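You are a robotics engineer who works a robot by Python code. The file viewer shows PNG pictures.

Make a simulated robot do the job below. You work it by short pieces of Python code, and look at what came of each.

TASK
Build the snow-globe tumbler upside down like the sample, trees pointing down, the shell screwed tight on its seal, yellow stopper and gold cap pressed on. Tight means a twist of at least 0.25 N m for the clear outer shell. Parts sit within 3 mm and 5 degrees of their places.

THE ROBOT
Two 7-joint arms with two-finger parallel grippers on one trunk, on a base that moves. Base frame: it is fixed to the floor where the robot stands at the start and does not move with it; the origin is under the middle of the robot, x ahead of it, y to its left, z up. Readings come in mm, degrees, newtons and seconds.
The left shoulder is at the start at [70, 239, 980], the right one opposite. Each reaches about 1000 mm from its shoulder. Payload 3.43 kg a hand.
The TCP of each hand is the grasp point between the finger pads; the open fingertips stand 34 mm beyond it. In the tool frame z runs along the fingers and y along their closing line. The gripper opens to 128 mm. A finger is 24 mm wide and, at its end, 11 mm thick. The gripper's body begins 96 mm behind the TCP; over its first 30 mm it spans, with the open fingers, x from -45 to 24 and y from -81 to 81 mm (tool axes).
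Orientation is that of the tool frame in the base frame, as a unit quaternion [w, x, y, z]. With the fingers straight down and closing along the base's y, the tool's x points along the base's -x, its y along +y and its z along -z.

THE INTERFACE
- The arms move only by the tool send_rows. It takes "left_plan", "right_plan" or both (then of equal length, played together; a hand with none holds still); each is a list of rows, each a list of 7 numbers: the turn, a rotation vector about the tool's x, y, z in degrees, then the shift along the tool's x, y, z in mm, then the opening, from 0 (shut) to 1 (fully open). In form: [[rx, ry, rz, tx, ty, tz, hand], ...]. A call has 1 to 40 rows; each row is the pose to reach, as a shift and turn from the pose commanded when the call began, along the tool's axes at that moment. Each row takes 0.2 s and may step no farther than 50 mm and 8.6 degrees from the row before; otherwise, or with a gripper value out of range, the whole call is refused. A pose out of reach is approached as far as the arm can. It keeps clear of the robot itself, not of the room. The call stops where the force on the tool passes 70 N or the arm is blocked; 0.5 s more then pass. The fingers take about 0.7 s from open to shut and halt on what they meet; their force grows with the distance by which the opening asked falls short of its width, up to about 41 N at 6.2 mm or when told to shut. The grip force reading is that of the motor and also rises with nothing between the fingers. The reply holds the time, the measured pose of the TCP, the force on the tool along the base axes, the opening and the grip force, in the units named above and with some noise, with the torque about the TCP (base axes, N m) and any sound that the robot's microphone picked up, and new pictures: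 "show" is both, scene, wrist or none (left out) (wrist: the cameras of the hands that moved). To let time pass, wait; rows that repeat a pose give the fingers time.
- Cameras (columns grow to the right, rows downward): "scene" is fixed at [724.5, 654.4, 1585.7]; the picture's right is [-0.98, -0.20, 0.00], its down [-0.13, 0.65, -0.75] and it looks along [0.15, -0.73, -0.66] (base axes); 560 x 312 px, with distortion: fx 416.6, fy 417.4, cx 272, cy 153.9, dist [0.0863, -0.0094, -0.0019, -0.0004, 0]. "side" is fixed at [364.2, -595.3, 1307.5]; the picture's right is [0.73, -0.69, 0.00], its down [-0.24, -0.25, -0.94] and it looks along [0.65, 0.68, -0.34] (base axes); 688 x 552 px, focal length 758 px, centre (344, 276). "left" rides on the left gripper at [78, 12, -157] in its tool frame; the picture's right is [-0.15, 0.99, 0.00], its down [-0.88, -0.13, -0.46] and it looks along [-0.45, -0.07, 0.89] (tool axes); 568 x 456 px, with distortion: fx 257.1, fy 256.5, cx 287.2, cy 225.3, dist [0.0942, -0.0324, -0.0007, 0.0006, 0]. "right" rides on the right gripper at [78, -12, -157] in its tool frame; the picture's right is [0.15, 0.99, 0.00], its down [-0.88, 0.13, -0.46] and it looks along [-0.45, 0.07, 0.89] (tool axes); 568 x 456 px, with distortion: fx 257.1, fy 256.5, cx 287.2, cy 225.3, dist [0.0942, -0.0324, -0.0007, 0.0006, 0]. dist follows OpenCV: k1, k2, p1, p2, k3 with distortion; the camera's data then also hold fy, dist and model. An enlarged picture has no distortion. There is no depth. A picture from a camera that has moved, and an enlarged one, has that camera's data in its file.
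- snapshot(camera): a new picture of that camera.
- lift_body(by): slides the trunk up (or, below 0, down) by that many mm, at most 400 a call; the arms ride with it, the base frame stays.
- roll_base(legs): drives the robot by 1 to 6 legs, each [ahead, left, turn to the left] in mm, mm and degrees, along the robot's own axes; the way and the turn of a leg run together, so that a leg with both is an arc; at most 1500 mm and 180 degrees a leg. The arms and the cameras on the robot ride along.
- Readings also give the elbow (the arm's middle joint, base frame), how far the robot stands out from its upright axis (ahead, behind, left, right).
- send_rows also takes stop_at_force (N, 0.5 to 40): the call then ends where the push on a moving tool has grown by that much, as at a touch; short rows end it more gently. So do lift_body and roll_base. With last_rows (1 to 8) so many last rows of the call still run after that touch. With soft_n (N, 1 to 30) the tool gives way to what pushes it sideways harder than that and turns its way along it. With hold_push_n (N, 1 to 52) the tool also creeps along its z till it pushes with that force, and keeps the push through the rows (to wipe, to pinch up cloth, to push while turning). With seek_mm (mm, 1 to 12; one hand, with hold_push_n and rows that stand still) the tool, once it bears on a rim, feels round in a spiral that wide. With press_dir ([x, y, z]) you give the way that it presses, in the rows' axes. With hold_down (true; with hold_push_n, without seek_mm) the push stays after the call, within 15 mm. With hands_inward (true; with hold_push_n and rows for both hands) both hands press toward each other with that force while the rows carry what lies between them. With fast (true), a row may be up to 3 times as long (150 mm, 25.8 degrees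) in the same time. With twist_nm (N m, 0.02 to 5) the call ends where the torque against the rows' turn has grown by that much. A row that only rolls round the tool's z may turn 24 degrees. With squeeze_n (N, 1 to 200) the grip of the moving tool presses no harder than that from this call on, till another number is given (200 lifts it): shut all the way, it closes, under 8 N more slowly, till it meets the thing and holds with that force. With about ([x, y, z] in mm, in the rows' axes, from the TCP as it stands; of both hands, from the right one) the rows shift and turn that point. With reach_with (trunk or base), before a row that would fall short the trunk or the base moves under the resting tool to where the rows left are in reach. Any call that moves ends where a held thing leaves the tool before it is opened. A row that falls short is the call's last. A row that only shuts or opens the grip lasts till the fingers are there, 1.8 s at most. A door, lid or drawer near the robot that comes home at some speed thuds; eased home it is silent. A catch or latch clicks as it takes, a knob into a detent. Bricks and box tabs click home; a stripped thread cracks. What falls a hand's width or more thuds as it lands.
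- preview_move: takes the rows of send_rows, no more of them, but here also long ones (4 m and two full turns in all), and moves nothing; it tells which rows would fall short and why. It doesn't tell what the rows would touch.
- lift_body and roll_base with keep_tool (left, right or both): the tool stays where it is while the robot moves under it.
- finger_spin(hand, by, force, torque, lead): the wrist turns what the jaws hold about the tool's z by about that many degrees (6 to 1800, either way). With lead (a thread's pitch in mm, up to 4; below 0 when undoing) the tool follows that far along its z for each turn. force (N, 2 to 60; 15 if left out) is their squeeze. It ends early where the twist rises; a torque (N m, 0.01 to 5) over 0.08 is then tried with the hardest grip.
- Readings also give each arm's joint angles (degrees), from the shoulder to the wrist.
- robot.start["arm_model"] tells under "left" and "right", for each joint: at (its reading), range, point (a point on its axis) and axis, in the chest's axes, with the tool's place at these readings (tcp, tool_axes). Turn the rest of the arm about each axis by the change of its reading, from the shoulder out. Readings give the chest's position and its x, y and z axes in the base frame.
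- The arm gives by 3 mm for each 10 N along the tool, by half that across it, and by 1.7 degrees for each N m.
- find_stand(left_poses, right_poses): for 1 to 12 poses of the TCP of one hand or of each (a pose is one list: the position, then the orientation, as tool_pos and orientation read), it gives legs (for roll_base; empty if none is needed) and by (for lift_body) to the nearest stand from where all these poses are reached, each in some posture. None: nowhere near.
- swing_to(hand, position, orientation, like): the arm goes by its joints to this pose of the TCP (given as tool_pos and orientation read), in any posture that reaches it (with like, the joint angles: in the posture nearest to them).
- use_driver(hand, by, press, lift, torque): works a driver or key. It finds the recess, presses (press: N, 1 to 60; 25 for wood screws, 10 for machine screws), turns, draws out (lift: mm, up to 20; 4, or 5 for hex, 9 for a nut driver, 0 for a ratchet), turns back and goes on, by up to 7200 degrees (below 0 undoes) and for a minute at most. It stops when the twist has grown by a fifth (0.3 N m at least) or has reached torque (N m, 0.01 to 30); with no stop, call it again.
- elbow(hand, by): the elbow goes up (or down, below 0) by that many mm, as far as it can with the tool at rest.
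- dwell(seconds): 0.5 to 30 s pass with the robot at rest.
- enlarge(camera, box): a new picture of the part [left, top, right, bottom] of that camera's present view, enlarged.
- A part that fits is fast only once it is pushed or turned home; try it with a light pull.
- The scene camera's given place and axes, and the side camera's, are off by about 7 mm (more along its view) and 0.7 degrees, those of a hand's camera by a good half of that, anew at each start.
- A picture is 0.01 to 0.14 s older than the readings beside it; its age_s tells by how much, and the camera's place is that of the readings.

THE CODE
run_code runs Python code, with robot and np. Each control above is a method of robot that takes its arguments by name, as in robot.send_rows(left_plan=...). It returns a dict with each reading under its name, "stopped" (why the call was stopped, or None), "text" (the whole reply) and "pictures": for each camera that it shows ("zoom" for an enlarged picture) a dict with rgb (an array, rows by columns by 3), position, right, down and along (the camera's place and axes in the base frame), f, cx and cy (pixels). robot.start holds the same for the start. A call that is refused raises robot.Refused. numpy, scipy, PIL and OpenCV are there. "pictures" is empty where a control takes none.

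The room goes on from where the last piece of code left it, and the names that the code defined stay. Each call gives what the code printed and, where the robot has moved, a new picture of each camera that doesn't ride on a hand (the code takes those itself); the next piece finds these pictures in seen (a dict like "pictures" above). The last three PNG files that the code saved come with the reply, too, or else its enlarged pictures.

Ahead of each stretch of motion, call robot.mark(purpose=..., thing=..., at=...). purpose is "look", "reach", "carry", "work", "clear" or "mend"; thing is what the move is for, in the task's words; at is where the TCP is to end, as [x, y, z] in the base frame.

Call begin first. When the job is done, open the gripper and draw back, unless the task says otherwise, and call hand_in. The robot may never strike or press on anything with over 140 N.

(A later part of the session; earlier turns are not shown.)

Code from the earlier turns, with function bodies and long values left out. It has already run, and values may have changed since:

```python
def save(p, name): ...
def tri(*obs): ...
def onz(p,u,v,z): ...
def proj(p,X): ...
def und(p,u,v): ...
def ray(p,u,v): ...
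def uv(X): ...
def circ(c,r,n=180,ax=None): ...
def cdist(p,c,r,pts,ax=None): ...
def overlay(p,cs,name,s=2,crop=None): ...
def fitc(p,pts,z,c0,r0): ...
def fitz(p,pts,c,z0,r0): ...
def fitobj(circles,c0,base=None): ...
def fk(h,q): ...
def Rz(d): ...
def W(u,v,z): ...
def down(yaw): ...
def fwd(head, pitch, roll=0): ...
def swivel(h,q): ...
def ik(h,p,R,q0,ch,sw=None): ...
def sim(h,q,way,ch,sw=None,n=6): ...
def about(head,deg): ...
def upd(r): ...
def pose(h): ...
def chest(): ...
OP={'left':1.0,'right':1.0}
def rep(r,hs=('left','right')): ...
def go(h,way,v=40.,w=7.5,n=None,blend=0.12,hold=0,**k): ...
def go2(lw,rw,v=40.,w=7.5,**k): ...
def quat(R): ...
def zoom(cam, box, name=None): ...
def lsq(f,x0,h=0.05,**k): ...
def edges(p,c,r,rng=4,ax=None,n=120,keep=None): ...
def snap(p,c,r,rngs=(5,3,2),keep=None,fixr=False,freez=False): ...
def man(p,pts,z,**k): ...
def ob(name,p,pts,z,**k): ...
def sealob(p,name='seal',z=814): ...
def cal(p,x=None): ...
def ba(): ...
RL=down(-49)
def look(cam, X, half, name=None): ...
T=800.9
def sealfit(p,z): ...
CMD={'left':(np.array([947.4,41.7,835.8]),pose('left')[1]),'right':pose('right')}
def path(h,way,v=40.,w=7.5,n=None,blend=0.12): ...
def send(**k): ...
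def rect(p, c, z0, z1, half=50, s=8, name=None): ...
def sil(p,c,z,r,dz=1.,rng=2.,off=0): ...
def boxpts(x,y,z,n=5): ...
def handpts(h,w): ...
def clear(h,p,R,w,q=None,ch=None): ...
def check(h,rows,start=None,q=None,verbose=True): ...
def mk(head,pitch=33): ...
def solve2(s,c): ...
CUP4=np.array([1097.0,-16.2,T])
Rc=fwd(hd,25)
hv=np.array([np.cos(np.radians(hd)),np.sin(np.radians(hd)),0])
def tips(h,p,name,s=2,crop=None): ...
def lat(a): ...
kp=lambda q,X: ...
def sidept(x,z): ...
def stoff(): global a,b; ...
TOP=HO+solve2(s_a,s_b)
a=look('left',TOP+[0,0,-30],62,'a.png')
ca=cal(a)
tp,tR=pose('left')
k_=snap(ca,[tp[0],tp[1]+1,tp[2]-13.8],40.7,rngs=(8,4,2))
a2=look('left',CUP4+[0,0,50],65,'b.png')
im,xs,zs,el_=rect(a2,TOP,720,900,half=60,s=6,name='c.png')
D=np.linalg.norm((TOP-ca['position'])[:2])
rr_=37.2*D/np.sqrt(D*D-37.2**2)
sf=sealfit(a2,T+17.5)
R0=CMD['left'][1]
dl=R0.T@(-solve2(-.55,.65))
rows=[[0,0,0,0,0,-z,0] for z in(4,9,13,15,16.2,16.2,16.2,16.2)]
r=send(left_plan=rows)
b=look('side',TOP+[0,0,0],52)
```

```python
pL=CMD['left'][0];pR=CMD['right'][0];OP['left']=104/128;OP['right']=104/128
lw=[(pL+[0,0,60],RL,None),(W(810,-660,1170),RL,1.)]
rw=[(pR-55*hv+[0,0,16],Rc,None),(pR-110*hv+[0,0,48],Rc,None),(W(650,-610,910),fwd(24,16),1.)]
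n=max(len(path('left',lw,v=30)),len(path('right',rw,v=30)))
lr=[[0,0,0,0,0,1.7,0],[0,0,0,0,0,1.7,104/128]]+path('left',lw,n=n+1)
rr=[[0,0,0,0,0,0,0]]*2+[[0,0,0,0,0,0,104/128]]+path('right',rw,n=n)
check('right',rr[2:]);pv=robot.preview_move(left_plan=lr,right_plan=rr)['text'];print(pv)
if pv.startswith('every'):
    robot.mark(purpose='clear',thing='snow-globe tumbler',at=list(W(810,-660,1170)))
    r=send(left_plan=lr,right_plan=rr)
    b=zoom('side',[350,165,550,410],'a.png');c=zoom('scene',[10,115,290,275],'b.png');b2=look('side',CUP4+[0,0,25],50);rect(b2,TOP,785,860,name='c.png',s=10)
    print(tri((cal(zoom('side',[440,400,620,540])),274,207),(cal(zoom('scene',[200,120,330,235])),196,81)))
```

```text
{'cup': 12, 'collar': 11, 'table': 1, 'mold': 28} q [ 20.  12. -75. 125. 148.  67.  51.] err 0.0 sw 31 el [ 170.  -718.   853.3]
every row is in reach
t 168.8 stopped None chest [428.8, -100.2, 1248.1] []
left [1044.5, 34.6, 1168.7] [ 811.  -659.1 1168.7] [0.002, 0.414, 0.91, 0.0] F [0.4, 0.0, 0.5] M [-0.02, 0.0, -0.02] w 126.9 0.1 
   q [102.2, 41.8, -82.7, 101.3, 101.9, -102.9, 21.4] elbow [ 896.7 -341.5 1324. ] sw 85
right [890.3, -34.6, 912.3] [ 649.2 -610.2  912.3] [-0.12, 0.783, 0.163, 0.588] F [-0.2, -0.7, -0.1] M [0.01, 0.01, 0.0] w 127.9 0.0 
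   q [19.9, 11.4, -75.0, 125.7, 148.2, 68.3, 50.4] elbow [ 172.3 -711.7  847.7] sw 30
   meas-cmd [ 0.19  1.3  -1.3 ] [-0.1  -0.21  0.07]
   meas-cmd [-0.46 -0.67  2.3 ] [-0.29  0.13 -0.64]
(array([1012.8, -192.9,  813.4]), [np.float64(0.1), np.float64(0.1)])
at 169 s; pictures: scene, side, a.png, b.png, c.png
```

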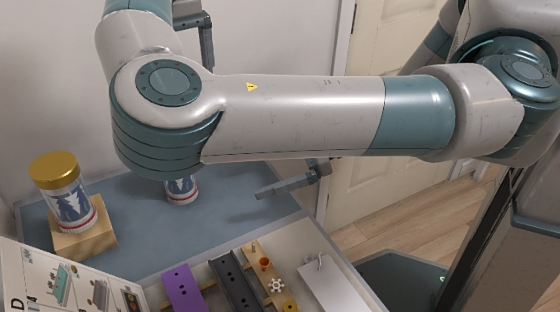

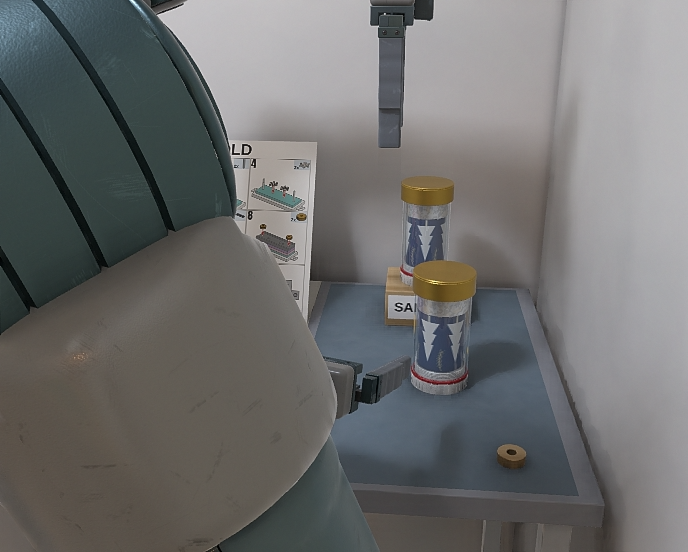

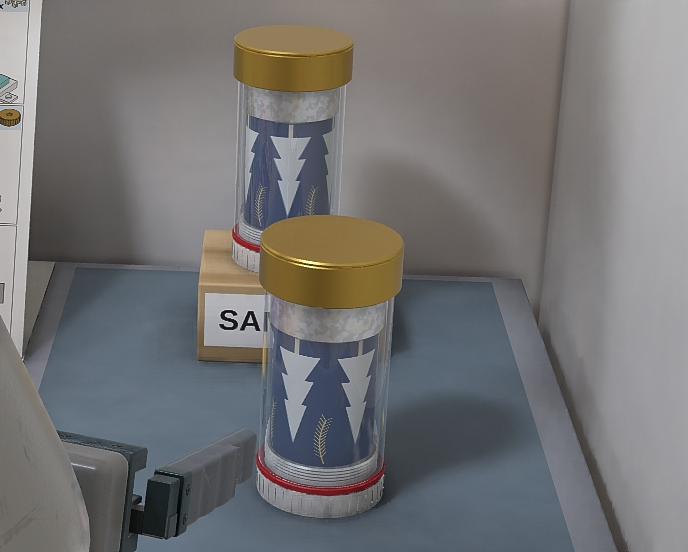

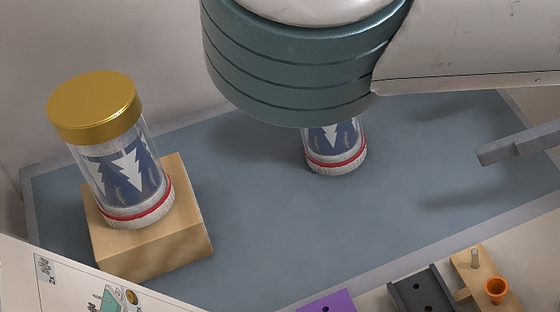

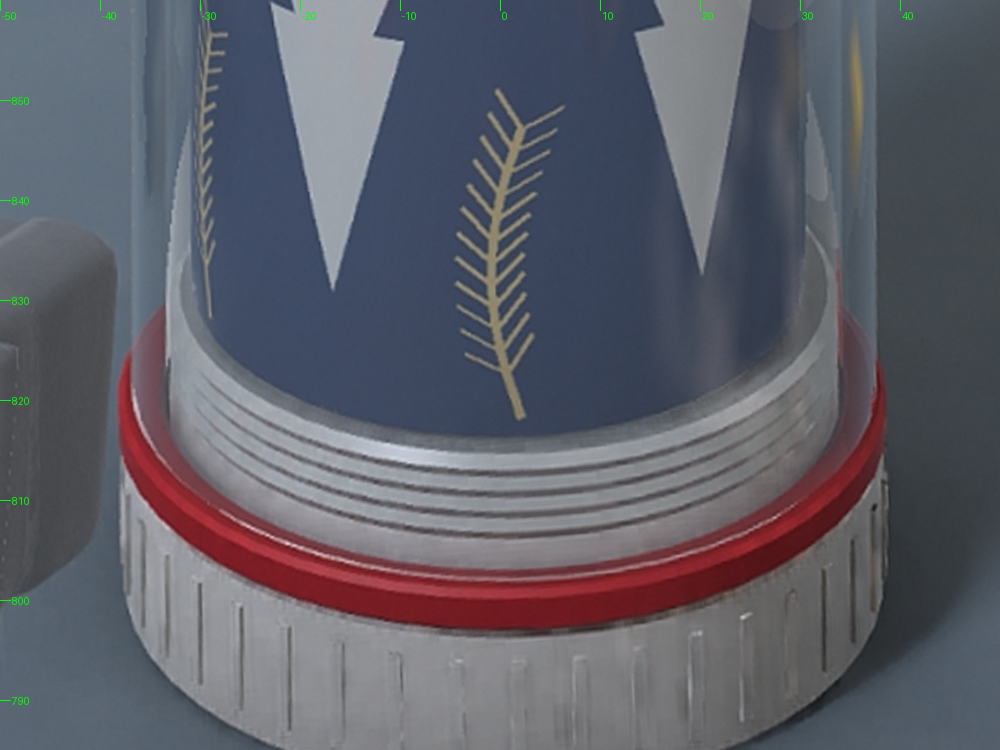

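Request:
hand_in()

```text
Handed in.
```

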